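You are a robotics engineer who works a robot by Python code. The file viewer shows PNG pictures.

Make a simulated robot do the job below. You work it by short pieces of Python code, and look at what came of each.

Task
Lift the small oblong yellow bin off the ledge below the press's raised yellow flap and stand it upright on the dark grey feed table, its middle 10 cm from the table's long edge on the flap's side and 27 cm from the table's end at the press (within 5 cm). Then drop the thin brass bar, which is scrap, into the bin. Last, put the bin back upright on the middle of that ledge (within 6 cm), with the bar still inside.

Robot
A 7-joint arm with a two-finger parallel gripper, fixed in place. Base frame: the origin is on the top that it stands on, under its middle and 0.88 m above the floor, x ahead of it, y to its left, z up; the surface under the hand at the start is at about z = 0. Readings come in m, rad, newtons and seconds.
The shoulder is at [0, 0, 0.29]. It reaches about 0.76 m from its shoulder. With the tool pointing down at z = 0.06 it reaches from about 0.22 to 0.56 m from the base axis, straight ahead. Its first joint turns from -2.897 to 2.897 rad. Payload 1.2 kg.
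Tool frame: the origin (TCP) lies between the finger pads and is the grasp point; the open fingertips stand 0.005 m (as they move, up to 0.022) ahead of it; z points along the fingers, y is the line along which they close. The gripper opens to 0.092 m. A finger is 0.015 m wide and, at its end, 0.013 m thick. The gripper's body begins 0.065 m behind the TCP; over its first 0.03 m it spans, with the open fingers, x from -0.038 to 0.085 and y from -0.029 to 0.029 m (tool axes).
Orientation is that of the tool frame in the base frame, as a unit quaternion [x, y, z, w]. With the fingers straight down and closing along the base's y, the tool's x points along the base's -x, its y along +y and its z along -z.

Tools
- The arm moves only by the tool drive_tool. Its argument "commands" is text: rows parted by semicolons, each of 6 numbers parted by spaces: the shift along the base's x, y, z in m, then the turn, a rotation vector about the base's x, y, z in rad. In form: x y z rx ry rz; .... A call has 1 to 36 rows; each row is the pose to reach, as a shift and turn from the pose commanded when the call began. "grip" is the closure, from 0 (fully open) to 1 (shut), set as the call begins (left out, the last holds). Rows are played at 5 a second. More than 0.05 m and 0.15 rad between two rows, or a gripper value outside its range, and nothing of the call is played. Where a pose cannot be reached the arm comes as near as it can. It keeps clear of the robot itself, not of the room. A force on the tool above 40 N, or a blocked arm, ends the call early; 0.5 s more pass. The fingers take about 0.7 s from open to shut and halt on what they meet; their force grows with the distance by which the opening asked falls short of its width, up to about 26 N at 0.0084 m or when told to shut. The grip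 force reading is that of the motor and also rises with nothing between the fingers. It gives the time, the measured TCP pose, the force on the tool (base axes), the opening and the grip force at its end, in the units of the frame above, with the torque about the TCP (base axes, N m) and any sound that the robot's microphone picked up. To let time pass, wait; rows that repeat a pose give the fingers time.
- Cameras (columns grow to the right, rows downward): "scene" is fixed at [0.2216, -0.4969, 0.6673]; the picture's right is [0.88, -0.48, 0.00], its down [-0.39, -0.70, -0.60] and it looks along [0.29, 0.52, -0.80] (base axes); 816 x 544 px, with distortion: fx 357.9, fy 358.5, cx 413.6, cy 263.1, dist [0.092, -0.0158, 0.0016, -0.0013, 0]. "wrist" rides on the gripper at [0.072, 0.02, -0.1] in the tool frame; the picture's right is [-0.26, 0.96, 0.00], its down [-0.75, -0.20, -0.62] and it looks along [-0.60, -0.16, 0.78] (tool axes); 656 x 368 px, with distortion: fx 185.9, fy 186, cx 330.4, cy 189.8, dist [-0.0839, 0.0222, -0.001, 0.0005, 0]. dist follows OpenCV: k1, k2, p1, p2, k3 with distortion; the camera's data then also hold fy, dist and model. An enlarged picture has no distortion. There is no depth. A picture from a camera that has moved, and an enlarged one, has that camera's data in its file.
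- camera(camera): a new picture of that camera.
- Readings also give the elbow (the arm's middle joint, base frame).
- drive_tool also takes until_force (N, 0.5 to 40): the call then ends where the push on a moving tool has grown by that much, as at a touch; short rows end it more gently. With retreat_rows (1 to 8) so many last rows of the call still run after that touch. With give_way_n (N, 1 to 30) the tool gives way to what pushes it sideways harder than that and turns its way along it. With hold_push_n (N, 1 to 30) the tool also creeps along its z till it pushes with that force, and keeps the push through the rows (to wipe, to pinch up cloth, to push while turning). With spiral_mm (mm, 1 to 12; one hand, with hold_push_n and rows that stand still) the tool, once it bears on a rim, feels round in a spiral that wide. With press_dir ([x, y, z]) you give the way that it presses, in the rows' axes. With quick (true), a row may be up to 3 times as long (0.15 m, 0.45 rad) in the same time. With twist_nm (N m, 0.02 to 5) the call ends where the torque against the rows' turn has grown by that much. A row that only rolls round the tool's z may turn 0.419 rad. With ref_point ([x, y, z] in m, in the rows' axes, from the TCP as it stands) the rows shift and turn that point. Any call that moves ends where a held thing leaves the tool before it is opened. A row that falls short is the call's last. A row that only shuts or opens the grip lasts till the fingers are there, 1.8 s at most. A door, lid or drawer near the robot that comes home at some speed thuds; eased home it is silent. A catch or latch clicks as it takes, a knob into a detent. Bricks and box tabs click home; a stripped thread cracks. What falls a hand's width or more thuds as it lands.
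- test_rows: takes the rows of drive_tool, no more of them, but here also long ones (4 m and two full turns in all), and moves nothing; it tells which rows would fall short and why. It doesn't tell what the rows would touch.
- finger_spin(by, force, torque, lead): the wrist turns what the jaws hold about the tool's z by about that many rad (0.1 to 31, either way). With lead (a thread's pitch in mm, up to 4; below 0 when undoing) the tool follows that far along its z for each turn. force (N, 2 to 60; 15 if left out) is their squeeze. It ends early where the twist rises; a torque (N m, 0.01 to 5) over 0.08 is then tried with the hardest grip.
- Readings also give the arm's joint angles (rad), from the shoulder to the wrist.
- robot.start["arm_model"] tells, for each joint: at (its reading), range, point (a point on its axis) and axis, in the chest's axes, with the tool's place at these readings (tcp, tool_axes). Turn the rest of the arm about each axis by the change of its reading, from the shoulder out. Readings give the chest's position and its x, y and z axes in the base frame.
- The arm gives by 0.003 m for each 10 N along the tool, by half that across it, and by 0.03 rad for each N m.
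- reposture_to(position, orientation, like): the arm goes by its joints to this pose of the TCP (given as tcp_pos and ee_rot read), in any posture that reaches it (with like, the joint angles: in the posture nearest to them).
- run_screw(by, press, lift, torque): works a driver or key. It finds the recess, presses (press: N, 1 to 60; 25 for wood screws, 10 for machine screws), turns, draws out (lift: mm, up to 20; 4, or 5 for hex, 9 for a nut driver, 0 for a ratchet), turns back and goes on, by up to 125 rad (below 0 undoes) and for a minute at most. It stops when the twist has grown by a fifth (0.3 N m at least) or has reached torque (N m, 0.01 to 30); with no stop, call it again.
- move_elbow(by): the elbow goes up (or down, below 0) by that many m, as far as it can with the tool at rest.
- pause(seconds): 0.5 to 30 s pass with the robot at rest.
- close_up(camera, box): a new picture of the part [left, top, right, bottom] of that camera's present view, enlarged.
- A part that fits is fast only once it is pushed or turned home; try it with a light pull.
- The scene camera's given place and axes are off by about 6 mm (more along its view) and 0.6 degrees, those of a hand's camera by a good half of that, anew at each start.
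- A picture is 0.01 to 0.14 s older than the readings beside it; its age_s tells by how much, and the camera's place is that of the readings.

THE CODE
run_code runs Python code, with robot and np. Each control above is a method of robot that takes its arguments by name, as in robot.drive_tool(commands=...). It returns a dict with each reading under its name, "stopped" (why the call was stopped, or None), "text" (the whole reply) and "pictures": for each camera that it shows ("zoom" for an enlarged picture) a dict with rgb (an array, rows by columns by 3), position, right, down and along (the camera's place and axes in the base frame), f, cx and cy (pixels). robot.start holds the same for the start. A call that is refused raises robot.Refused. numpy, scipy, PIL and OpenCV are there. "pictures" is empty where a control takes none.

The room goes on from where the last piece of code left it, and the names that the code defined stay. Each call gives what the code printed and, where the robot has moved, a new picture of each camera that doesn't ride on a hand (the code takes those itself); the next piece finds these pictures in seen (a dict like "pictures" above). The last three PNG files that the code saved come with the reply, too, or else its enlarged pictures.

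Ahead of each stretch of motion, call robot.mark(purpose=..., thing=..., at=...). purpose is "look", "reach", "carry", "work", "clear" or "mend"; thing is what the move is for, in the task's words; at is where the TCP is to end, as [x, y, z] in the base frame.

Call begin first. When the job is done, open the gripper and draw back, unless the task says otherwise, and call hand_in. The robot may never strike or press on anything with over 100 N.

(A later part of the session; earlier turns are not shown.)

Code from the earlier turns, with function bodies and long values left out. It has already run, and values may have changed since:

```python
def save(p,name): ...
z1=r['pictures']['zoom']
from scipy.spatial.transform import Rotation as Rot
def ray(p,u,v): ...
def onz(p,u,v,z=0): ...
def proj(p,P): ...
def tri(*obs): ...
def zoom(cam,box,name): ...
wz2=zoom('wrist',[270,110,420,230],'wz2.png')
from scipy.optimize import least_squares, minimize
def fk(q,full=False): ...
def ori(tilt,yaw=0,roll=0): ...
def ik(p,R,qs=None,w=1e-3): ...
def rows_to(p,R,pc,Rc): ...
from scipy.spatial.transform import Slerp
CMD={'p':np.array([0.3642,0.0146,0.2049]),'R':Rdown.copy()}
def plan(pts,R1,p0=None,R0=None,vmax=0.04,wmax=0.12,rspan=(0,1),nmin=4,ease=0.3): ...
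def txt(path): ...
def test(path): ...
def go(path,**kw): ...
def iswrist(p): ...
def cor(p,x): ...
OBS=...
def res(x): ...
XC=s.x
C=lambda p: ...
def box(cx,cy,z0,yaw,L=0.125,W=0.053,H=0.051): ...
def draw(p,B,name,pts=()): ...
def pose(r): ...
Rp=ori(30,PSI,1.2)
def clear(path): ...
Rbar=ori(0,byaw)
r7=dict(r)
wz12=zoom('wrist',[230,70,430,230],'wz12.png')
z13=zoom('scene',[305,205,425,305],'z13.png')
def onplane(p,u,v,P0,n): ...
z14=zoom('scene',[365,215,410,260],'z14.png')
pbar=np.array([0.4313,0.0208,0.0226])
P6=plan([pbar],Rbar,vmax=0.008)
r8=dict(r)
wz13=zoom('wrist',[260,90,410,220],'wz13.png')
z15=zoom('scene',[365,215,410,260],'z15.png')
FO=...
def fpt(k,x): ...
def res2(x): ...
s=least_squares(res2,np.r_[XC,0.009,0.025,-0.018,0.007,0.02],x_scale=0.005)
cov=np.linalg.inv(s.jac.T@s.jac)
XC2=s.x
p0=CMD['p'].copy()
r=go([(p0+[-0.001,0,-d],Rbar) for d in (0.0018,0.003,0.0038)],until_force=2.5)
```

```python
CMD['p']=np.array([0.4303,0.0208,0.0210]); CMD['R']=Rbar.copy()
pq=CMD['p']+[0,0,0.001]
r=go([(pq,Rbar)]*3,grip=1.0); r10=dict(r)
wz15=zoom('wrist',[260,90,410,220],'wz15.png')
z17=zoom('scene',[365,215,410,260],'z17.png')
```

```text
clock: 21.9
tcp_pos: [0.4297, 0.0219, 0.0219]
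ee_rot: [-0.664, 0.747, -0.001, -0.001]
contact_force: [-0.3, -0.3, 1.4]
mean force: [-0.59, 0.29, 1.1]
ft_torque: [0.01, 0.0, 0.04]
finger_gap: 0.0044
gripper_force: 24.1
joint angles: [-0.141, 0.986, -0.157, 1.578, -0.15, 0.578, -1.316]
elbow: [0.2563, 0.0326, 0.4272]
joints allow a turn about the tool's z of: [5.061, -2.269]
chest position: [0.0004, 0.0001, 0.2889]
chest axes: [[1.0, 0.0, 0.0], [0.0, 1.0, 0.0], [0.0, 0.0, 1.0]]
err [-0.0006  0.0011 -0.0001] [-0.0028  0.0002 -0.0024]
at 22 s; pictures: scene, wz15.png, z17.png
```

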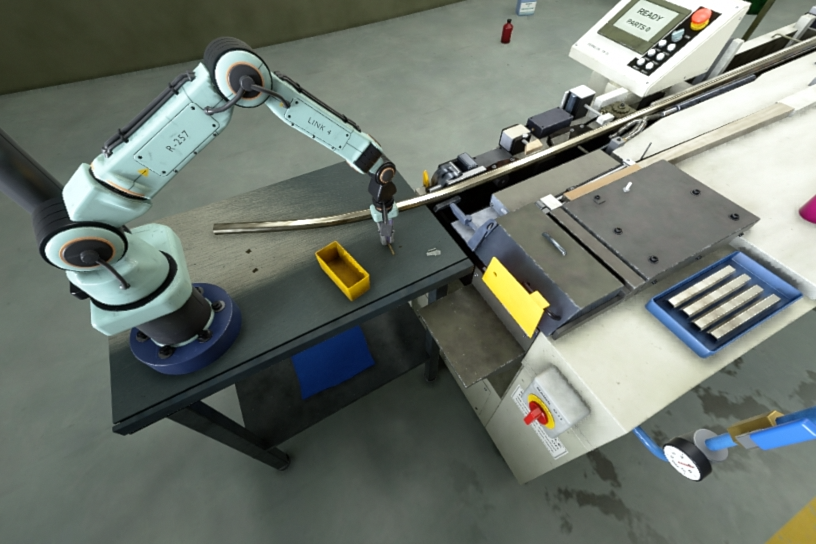

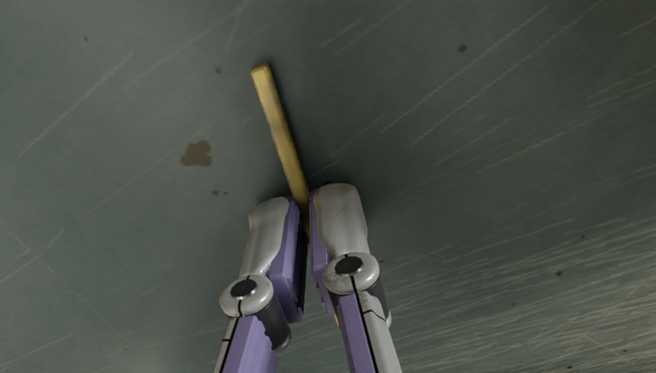

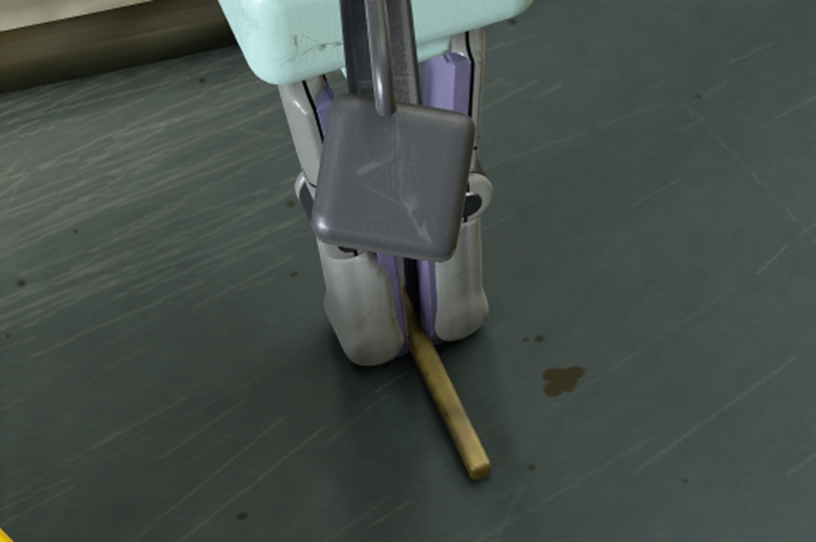

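```python
XC=XC2
rim=np.array([onz(C(z13),u,v,0.051) for u,v in((317,457),(429,381),(248,193),(137,262))]); print(rim,rim.mean(0))
pd_=np.array([0.3037,-0.0243,0.060]); Rd=ori(0,102.2)
P7=plan([CMD['p']+[-0.005,-0.002,0.095],pd_+[0.002,0,0.065],pd_],Rd,vmax=0.028,rspan=(0.15,0.8))
print(len(P7),test(P7))
for p,R in P7: print(p+0.022*R[:,2],end=' ')
assert 'every row' in test(P7)
for p,R in P7:
    lat=abs((p-pd_)@Rd[:,1])
    assert not (0.004<lat<0.06 and p[2]-0.022<0.065)
robot.mark(purpose='carry',thing='thin brass bar',at=pd_.tolist())
r=go(P7); r11=dict(r)
wz16=zoom('wrist',[200,30,460,240],'wz16.png')
z18=zoom('scene',[300,225,390,305],'z18.png')
```

```text
[[ 0.2907 -0.0902  0.051 ]
 [ 0.3414 -0.0792  0.051 ]
 [ 0.3159  0.0425  0.051 ]
 [ 0.2637  0.0304  0.051 ]] [ 0.3029 -0.0241  0.051 ]
12 every row is in reach
[0.4299 0.0207 0.0058] [0.4287 0.0202 0.0189] [0.4251 0.0188 0.039 ] [0.4166 0.0157 0.0635] [0.4014 0.0102 0.0844] [0.3795 0.0023 0.0966] [ 0.3548 -0.0066  0.0991] [ 0.3306 -0.0152  0.0933] [ 0.3127 -0.0215  0.0759] [ 0.3058 -0.0238  0.0568] [ 0.304  -0.0243  0.0438] [ 0.3037 -0.0243  0.038 ] clock: 24.7
tcp_pos: [0.3031, -0.0265, 0.0583]
ee_rot: [0.777, -0.629, 0.001, 0.001]
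contact_force: [-0.3, 0.4, 0.2]
ft_torque: [0.0, -0.02, 0.01]
finger_gap: 0.0044
gripper_force: 24.2
joint angles: [-0.152, 0.667, -0.309, 2.206, -0.194, 0.288, -1.819]
elbow: [0.2011, 0.0211, 0.4999]
joints allow a turn about the tool's z of: [4.887, -1.222]
chest position: [0.0004, 0.0001, 0.2889]
chest axes: [[1.0, 0.0, 0.0], [0.0, 1.0, 0.0], [0.0, 0.0, 1.0]]
err [-0.0006 -0.0022 -0.0017] [-0.0028 -0.0003 -0.0032]
at 25 s; pictures: scene, wz16.png, z18.png
```

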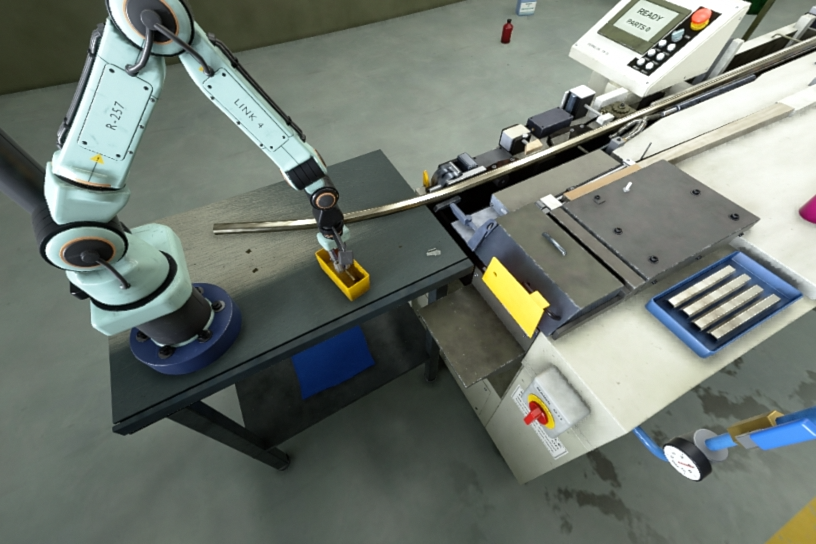

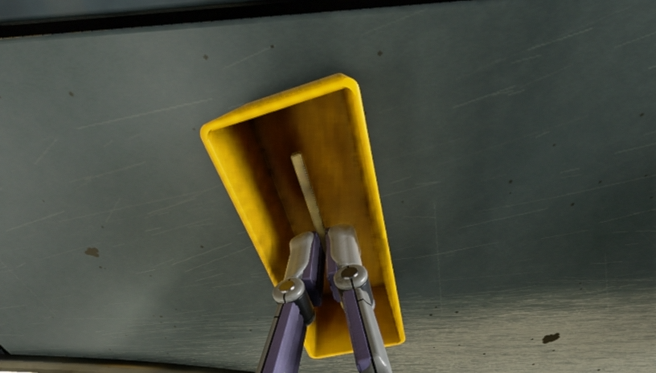

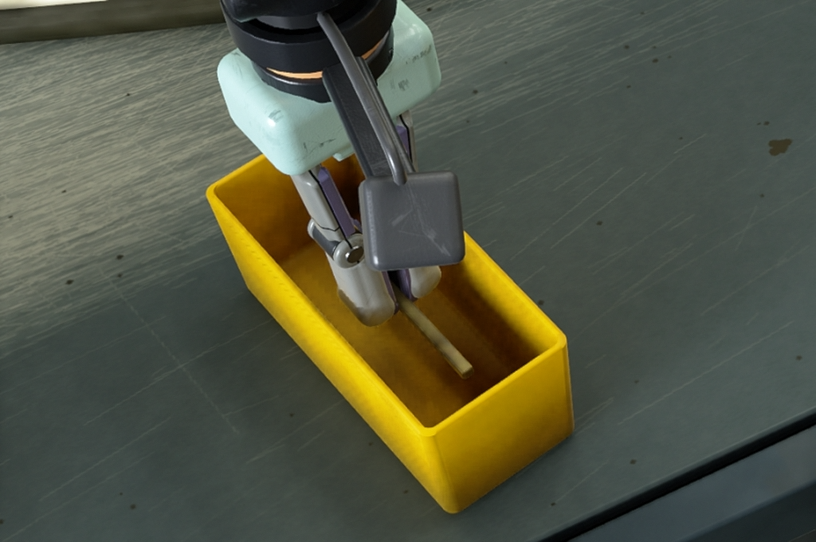

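```python
print(np.array([onz(C(wz16),u,v,0.051) for u,v in((355,76),(198,127),(310,360),(405,343))]))
robot.mark(purpose='clear',thing='thin brass bar',at=pd_.tolist())
r=go([(CMD['p'],CMD['R'])],grip=0.855); r12=dict(r)
wz17=zoom('wrist',[200,30,460,240],'wz17.png')
z19=zoom('scene',[300,225,390,305],'z19.png')
```

```text
[[ 0.2888 -0.0905  0.051 ]
 [ 0.3402 -0.0796  0.051 ]
 [ 0.3152  0.0431  0.051 ]
 [ 0.2623  0.0314  0.051 ]]
clock: 25.4
tcp_pos: [0.3032, -0.0264, 0.0583]
ee_rot: [0.777, -0.629, 0.001, 0.001]
contact_force: [0.0, -0.7, -0.1]
mean force: [-0.18, -0.26, 0.09]
ft_torque: [0.0, 0.01, -0.02]
finger_gap: 0.0127
gripper_force: 0.0
joint angles: [-0.152, 0.667, -0.309, 2.206, -0.194, 0.286, -1.819]
elbow: [0.2011, 0.0211, 0.4999]
joints allow a turn about the tool's z of: [4.887, -1.222]
chest position: [0.0004, 0.0001, 0.2889]
chest axes: [[1.0, 0.0, 0.0], [0.0, 1.0, 0.0], [0.0, 0.0, 1.0]]
err [-0.0005 -0.0021 -0.0017] [-0.0028 -0.0003 -0.0032]
at 25 s; pictures: scene, wz17.png, z19.png
```

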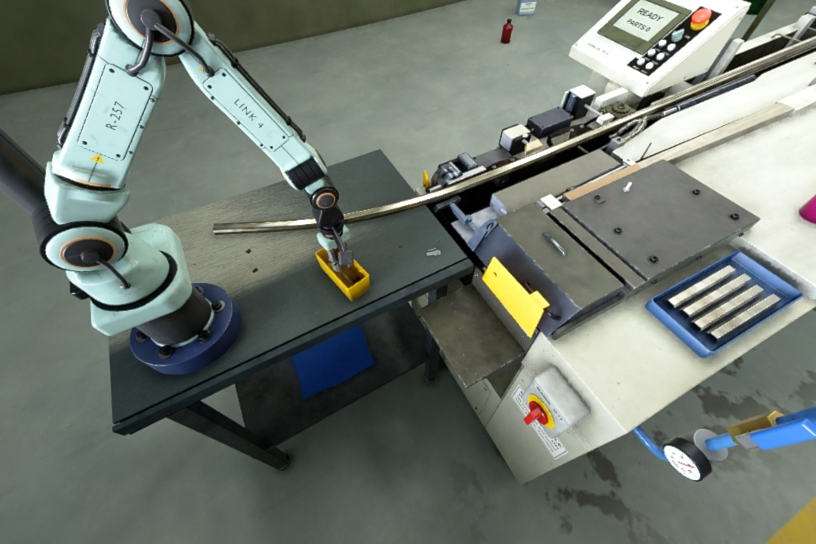

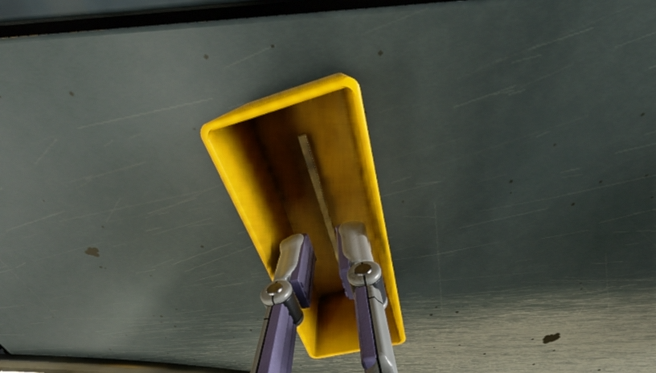

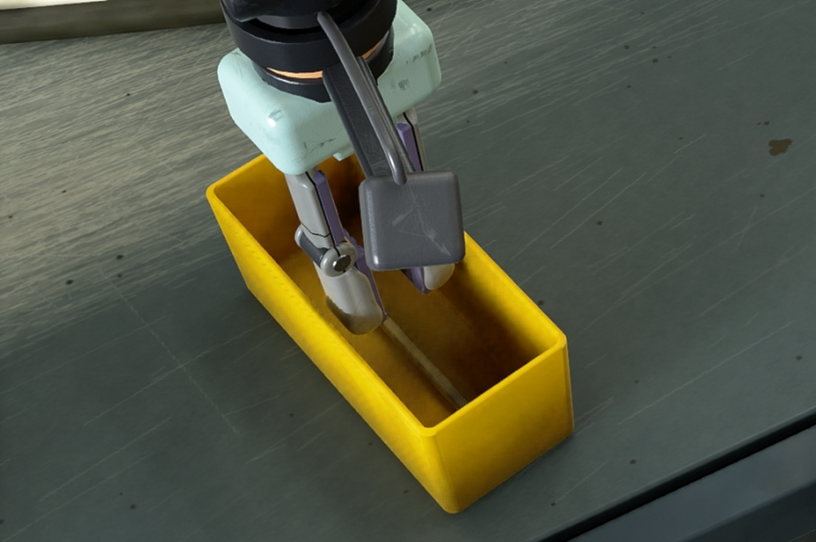

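```python
pg2=np.array([0.3165,-0.0835,0.0408])
up=np.array([0.3045,-0.028,0.088])
Pa=plan([up],Rd,vmax=0.016,nmin=3)
def ss(x): x=np.clip(x,0,1); return 3*x*x-2*x**3
def trap(x,e=0.2):
    tt=np.linspace(0,1,501); v=np.minimum(1,np.minimum(tt,1-tt)/e+0.1); U=np.r_[0,np.cumsum(v[1:]+v[:-1])]; return float(np.interp(np.clip(x,0,1),tt,U/U[-1]))
sl=Slerp([0,1],Rot.from_matrix([Rd,Rp])); above=np.array([0.3135,-0.0841,0.087])
Pb=[]
for i in range(1,19):
    a=trap(i/14); p=up+(above-up)*a+(pg2-above)*ss((i-11.5)/6.5); Pb.append((p,sl(a).as_matrix()))
print(test(Pa+Pb)); print(max((Rot.from_matrix(Pb[i+1][1]@Pb[i][1].T)).magnitude() for i in range(17)))
for p,R in Pb: print(p+0.022*R[:,2],end=' ')
assert 'every row' in test(Pa+Pb) and max((Rot.from_matrix(Pb[i+1][1]@Pb[i][1].T)).magnitude() for i in range(17))<0.149
robot.mark(purpose='clear',thing='thin brass bar',at=up.tolist())
r=go(Pa)
robot.mark(purpose='reach',thing='small oblong yellow bin',at=pg2.tolist())
r=go(Pb,grip=0.66); r13=dict(r)
wz18=zoom('wrist',[260,30,600,221],'wz18.png')
z20=zoom('scene',[300,225,390,305],'z20.png')
```

```text
every row is in reach
0.14033777103048267
[ 0.3049 -0.0291  0.066 ] [ 0.3058 -0.0315  0.0659] [ 0.3072 -0.0353  0.0659] [ 0.3087 -0.0394  0.066 ] [ 0.3104 -0.0436  0.0661] [ 0.3121 -0.0479  0.0662] [ 0.3139 -0.0523  0.0664] [ 0.3157 -0.0569  0.0666] [ 0.3175 -0.0617  0.0668] [ 0.3193 -0.0666  0.0671] [ 0.3211 -0.0716  0.0674] [ 0.3227 -0.0766  0.0669] [ 0.3241 -0.0799  0.0616] [ 0.3252 -0.0812  0.0527] [ 0.3258 -0.0811  0.0422] [ 0.3265 -0.081   0.0322] [ 0.327  -0.0809  0.0247] [ 0.3272 -0.0808  0.0218] clock: 26.4
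tcp_pos: [0.3065, -0.0275, 0.0859]
ee_rot: [0.777, -0.629, 0.002, 0.001]
contact_force: [0.0, 0.0, 1.1]
ft_torque: [0.02, -0.02, -0.04]
finger_gap: 0.0127
gripper_force: 0.1
joint angles: [-0.159, 0.572, -0.325, 2.206, -0.183, 0.38, -1.829]
elbow: [0.1817, 0.0201, 0.5181]
joints allow a turn about the tool's z of: [4.887, -1.222]
chest position: [0.0004, 0.0001, 0.2889]
chest axes: [[1.0, 0.0, 0.0], [0.0, 1.0, 0.0], [0.0, 0.0, 1.0]]
err [ 0.002   0.0005 -0.0021] [-0.0041 -0.0019 -0.0032]
clock: 30.5
tcp_pos: [0.3163, -0.0834, 0.0393]
ee_rot: [-0.098, 0.96, 0.038, 0.259]
contact_force: [0.0, 0.7, 0.0]
ft_torque: [-0.01, 0.01, 0.01]
finger_gap: 0.031
gripper_force: 0.1
joint angles: [0.314, 0.803, -0.281, 2.403, -0.593, -0.414, -0.817]
elbow: [0.2175, -0.0772, 0.4692]
joints allow a turn about the tool's z of: [3.84, -2.094]
chest position: [0.0004, 0.0001, 0.2889]
chest axes: [[1.0, 0.0, 0.0], [0.0, 1.0, 0.0], [0.0, 0.0, 1.0]]
err [-0.0002  0.0001 -0.0015] [ 0.0024 -0.0054 -0.0001]
at 31 s; pictures: scene, wz18.png, z20.png
```

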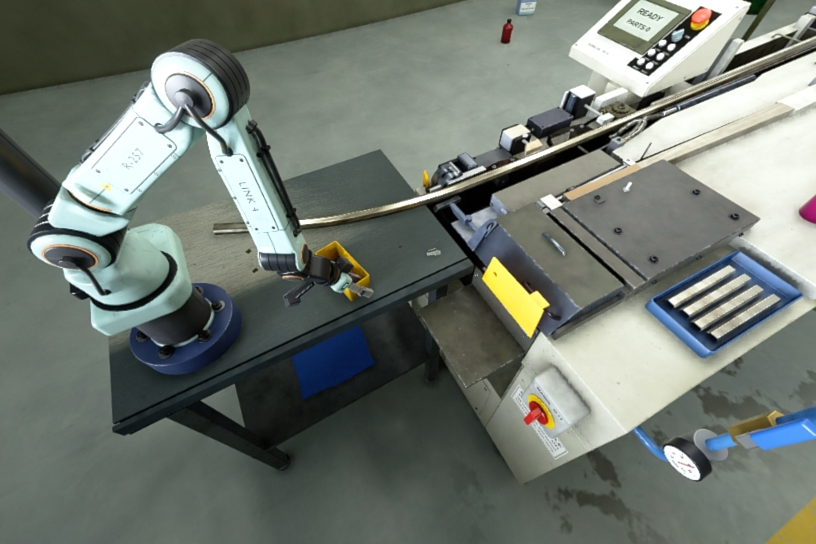

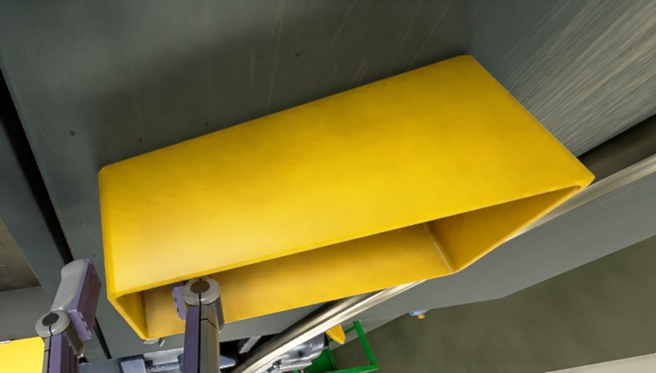

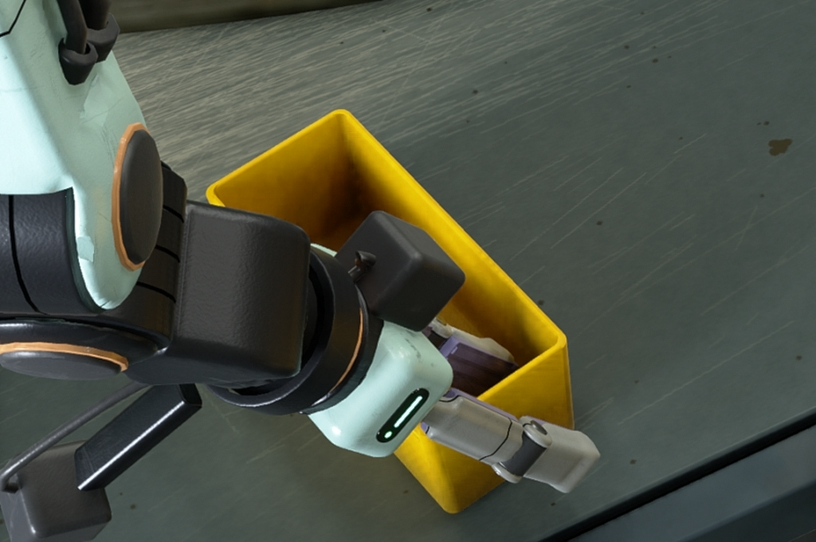

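```python
r=go([(CMD['p'],CMD['R'])],grip=1.0); r14=dict(r)
L=np.array([onz(C(z1),u,v,-0.121) for u,v in((333,503),(179,258),(522,390))]); print(L)
mid=(L[1]+L[2])/2; print('ledge middle',mid)
pa,Ra=pose(r14); Bt=(box(0.3035,-0.0243,0,12.2)-pa)@Ra; cen=Bt[:4].mean(0)
Rl=ori(30,0,1.5); pl=np.array([mid[0],mid[1],-0.1205])-Rl@cen; print(pl)
P8=plan([CMD['p']+[0.008,-0.012,0.055],[0.425,-0.24,0.105],[0.497,-0.297,0.05],pl+[-0.002,-0.003,0.05],pl+[0,0,0.009]],Rl,vmax=0.036,rspan=(0.05,0.6))
print(len(P8),test(P8+[(pl+[0,0,-0.005],Rl)]),clear(P8))
wz19=zoom('wrist',[260,30,600,221],'wz19.png')
```

```text
clock: 31.3
tcp_pos: [0.3164, -0.0835, 0.0392]
ee_rot: [-0.098, 0.961, 0.04, 0.256]
contact_force: [0.4, -0.7, 0.0]
mean force: [-0.25, 0.04, -0.14]
ft_torque: [0.01, 0.01, -0.01]
finger_gap: 0.0035
gripper_force: 23.1
joint angles: [0.312, 0.801, -0.283, 2.398, -0.59, -0.398, -0.808]
elbow: [0.2175, -0.0772, 0.4692]
joints allow a turn about the tool's z of: [3.84, -2.094]
chest position: [0.0004, 0.0001, 0.2889]
chest axes: [[1.0, 0.0, 0.0], [0.0, 1.0, 0.0], [0.0, 0.0, 1.0]]
err [-0.0001  0.     -0.0016] [0.0056 0.0013 0.001 ]
[[ 0.4354 -0.329  -0.121 ]
 [ 0.4367 -0.1159 -0.121 ]
 [ 0.5976 -0.3277 -0.121 ]]
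ledge middle [ 0.5171 -0.2218 -0.121 ]
[ 0.5174 -0.2824 -0.0813]
17 every row is in reach [0.0024 0.0097 0.0222 0.0372 0.0503 0.0583 0.0612 0.0582 0.0503 0.0372
 0.0293 0.0282 0.0287 0.0256 0.0237 0.0227 0.0222]
at 31 s; pictures: scene, wz19.png
```

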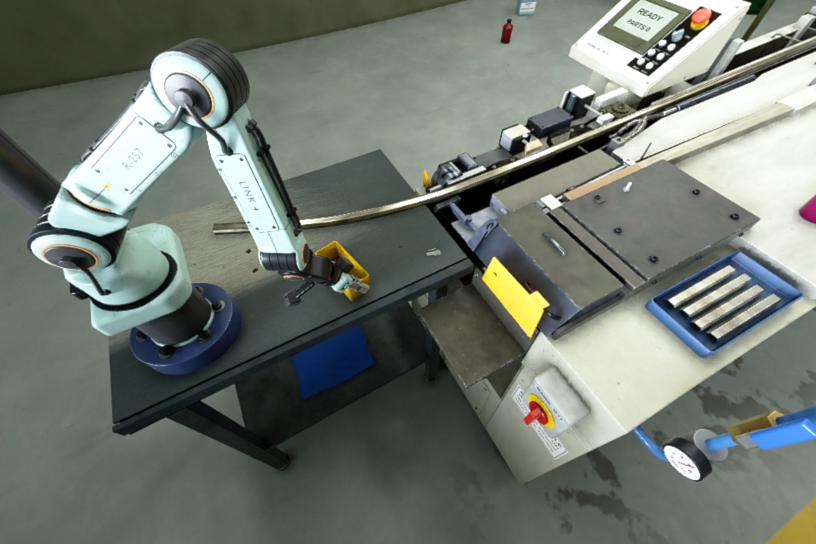

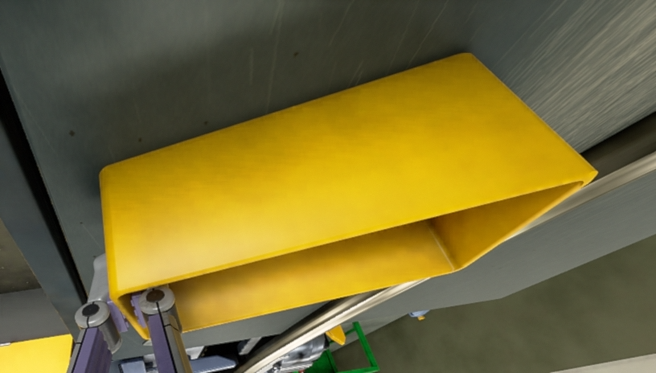

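```python
robot.mark(purpose='carry',thing='small oblong yellow bin with the bar inside',at=pl.tolist())
r=go(P8); r15=dict(r)
pb,Rb=pose(r15); B8=Bt@Rb.T+pb; print(B8)
w6=robot.camera(camera='wrist')['pictures']['wrist']; draw(w6,B8,'w6.png')
z21=zoom('scene',[410,275,540,395],'z21.png'); draw(z21,B8,'z21.png')
```

```text
clock: 35.2
tcp_pos: [0.5168, -0.2828, -0.072]
ee_rot: [0.005, 0.966, 0.012, 0.258]
contact_force: [-1.0, 0.0, -0.9]
ft_torque: [0.0, 0.02, -0.01]
finger_gap: 0.0035
gripper_force: 22.9
joint angles: [0.595, 1.609, -0.162, 0.674, -0.478, 0.356, -0.258]
elbow: [0.235, -0.1664, 0.2497]
joints allow a turn about the tool's z of: [5.76, -4.363]
chest position: [0.0004, 0.0001, 0.2889]
chest axes: [[1.0, 0.0, 0.0], [0.0, 1.0, 0.0], [0.0, 0.0, 1.0]]
err [-0.0006 -0.0004  0.0003] [-0.0004  0.0017 -0.0034]
[[ 0.4901 -0.2847 -0.1112]
 [ 0.5431 -0.2848 -0.1112]
 [ 0.5433 -0.1598 -0.1114]
 [ 0.4903 -0.1597 -0.1113]
 [ 0.4902 -0.2847 -0.0602]
 [ 0.5432 -0.2847 -0.0602]
 [ 0.5433 -0.1597 -0.0604]
 [ 0.4903 -0.1597 -0.0603]]
at 35 s; pictures: scene, w6.png, z21.png
```

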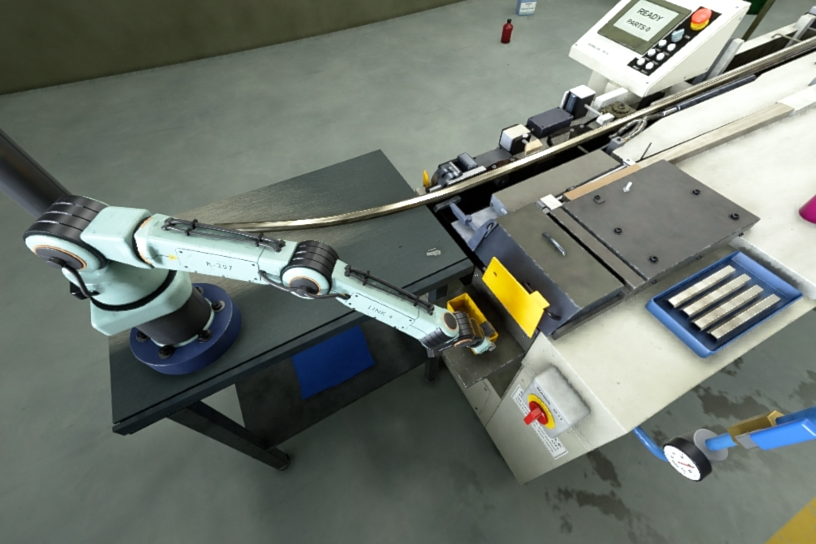

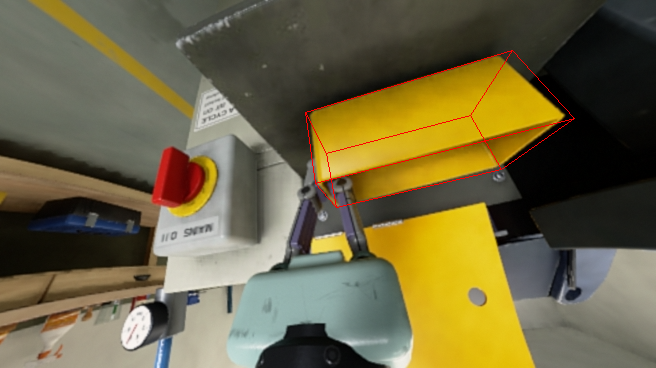

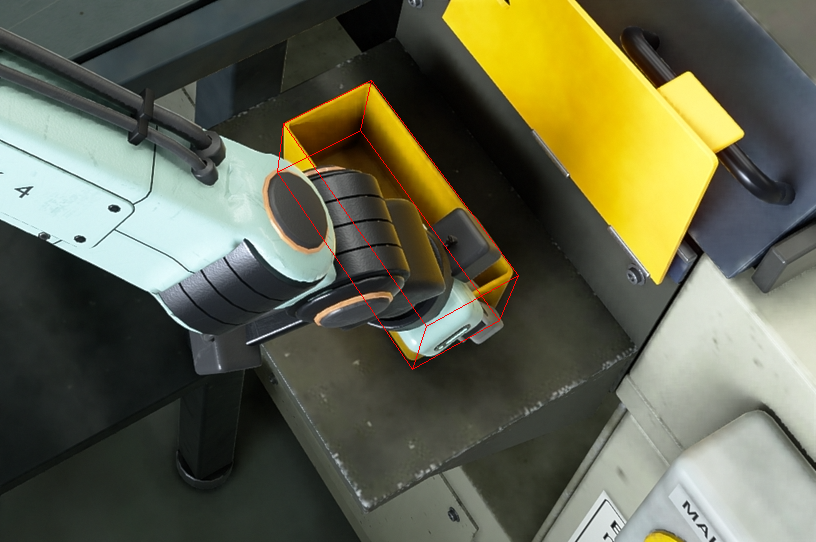

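```python
p0=CMD['p'].copy()
r=go([(p0+[0,0,-d],Rl) for d in (0.004,0.007,0.009,0.011,0.013)],until_force=3.0); r16=dict(r)
pb,Rb=pose(r16); print(Bt@Rb.T+pb)
```

```text
clock: 36.6
tcp_pos: [0.5173, -0.2828, -0.0812]
ee_rot: [0.006, 0.966, 0.013, 0.258]
contact_force: [0.8, -0.4, 1.3]
ft_torque: [0.02, 0.02, 0.0]
finger_gap: 0.0035
gripper_force: 23.0
joint angles: [0.602, 1.651, -0.152, 0.614, -0.471, 0.375, -0.258]
elbow: [0.2334, -0.1666, 0.2384]
joints allow a turn about the tool's z of: [5.236, -4.189]
chest position: [0.0004, 0.0001, 0.2889]
chest axes: [[1.0, 0.0, 0.0], [0.0, 1.0, 0.0], [0.0, 0.0, 1.0]]
stopped in row 5: the force on the tool changed by as much as was asked; the commanded pose now lies on the row's line, as far along as the tool got
err [-0.0001 -0.0004  0.0041] [ 0.002   0.0017 -0.0048]
[[ 0.4906 -0.2846 -0.1204]
 [ 0.5436 -0.2847 -0.1204]
 [ 0.5439 -0.1597 -0.1203]
 [ 0.4909 -0.1596 -0.1202]
 [ 0.4907 -0.2847 -0.0694]
 [ 0.5437 -0.2848 -0.0694]
 [ 0.544  -0.1598 -0.0693]
 [ 0.491  -0.1597 -0.0692]]
at 37 s; pictures: scene
```

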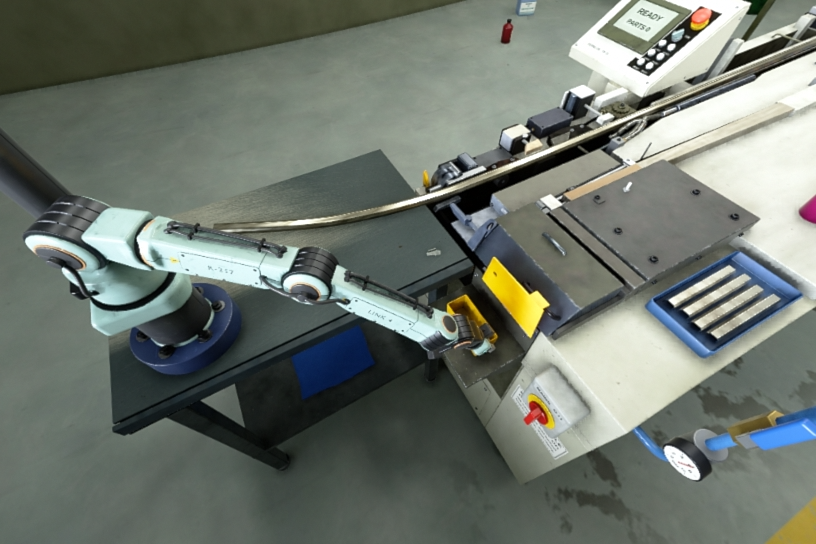

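```python
CMD['p']=np.array([pl[0],pl[1],-0.0815]); CMD['R']=Rl.copy()
end=np.array([0.42,-0.20,0.13])
P9=plan([CMD['p']+[-0.004,0,0.06],[0.485,-0.275,0.06],end],ori(15,0,0),vmax=0.038,rspan=(0.25,1))
assert 'every row' in test(P9)
robot.mark(purpose='clear',thing='small oblong yellow bin',at=end.tolist())
r=go([(CMD['p'],CMD['R'])],grip=0.55)
r=go(P9,grip=0.0)
z22=zoom('scene',[435,280,515,360],'z22.png')
w7=robot.camera(camera='wrist')['pictures']['wrist']; c=proj(w7,[0.517,-0.222,-0.1])
wz20=zoom('wrist',[int(c[0]-130),max(0,int(c[1]-70)),int(c[0]+130),int(c[1]+90)],'wz20.png')
z23=zoom('scene',[400,230,580,400],'z23.png')
```

```text
clock: 37.4
tcp_pos: [0.5144, -0.2823, -0.08]
ee_rot: [0.004, 0.966, 0.013, 0.258]
contact_force: [-0.4, 0.0, -0.1]
mean force: [0.17, 0.03, -0.23]
ft_torque: [0.02, 0.04, -0.01]
finger_gap: 0.0407
gripper_force: 0.1
joint angles: [0.599, 1.642, -0.154, 0.632, -0.471, 0.365, -0.258]
elbow: [0.2345, -0.1646, 0.2406]
joints allow a turn about the tool's z of: [5.236, -4.189]
chest position: [0.0004, 0.0001, 0.2889]
chest axes: [[1.0, 0.0, 0.0], [0.0, 1.0, 0.0], [0.0, 0.0, 1.0]]
err [-0.003   0.0001  0.0015] [ 0.001   0.0016 -0.001 ]
clock: 39.9
tcp_pos: [0.4208, -0.2005, 0.1309]
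ee_rot: [0.002, 0.991, -0.001, 0.132]
contact_force: [0.1, -0.4, -0.3]
ft_torque: [-0.03, -0.01, 0.02]
finger_gap: 0.0918
gripper_force: 0.1
joint angles: [0.298, 0.73, -0.354, 1.66, -0.421, 0.506, -0.279]
elbow: [0.2025, -0.0743, 0.488]
joints allow a turn about the tool's z of: [4.014, -2.967]
chest position: [0.0004, 0.0001, 0.2889]
chest axes: [[1.0, 0.0, 0.0], [0.0, 1.0, 0.0], [0.0, 0.0, 1.0]]
err [ 0.0008 -0.0005  0.0009] [-0.0015 -0.003  -0.0042]
at 40 s; pictures: scene, z22.png, wz20.png, z23.png
```

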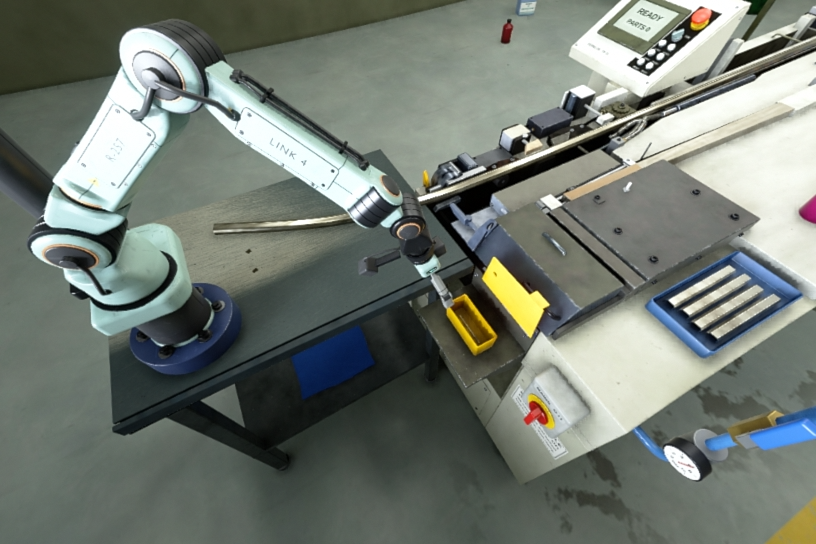

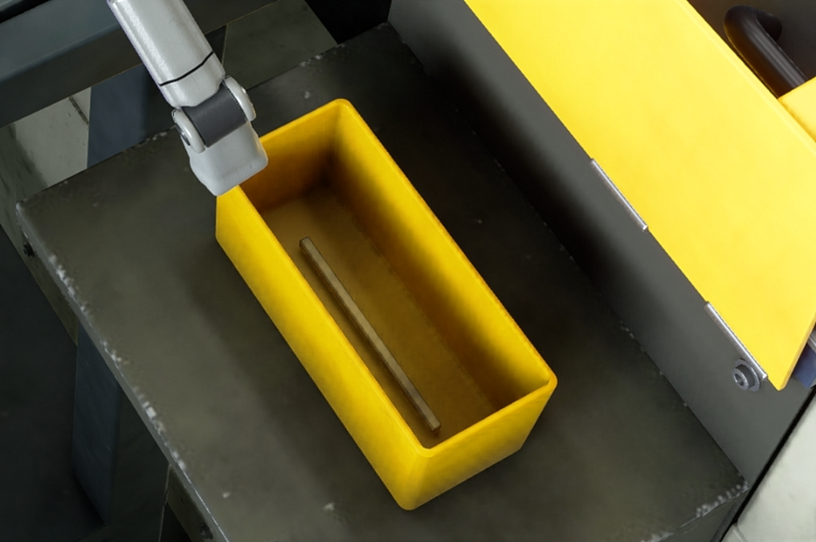

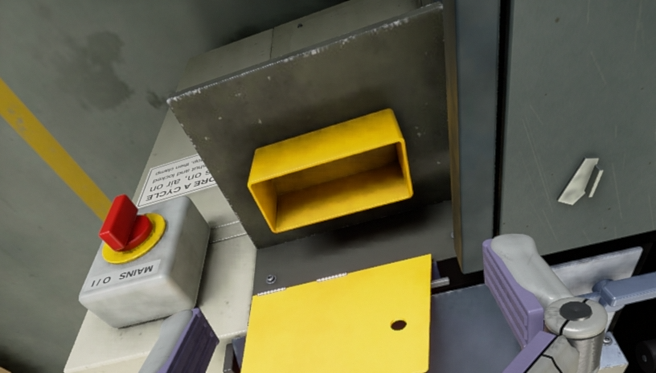

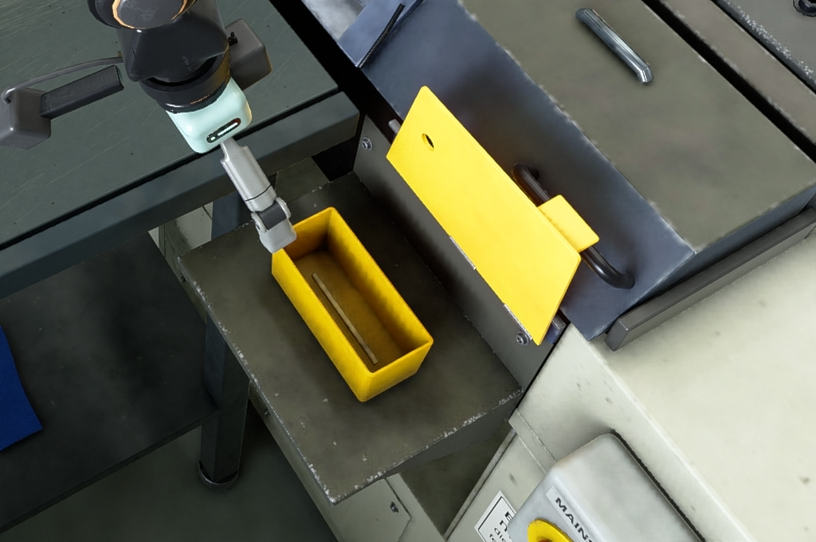

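```python
c=(onz(C(z22),424,455,-0.0695)+onz(C(z22),344,96,-0.0695))/2; print(c,mid,np.linalg.norm((c-mid)[:2]))
```

```text
[ 0.5168 -0.2197 -0.0695] [ 0.5171 -0.2218 -0.121 ] 0.002119767273940118
at 40 s; pictures: none, as the robot has not moved
```

Request:
hand_in()

```text
Handed in.
```

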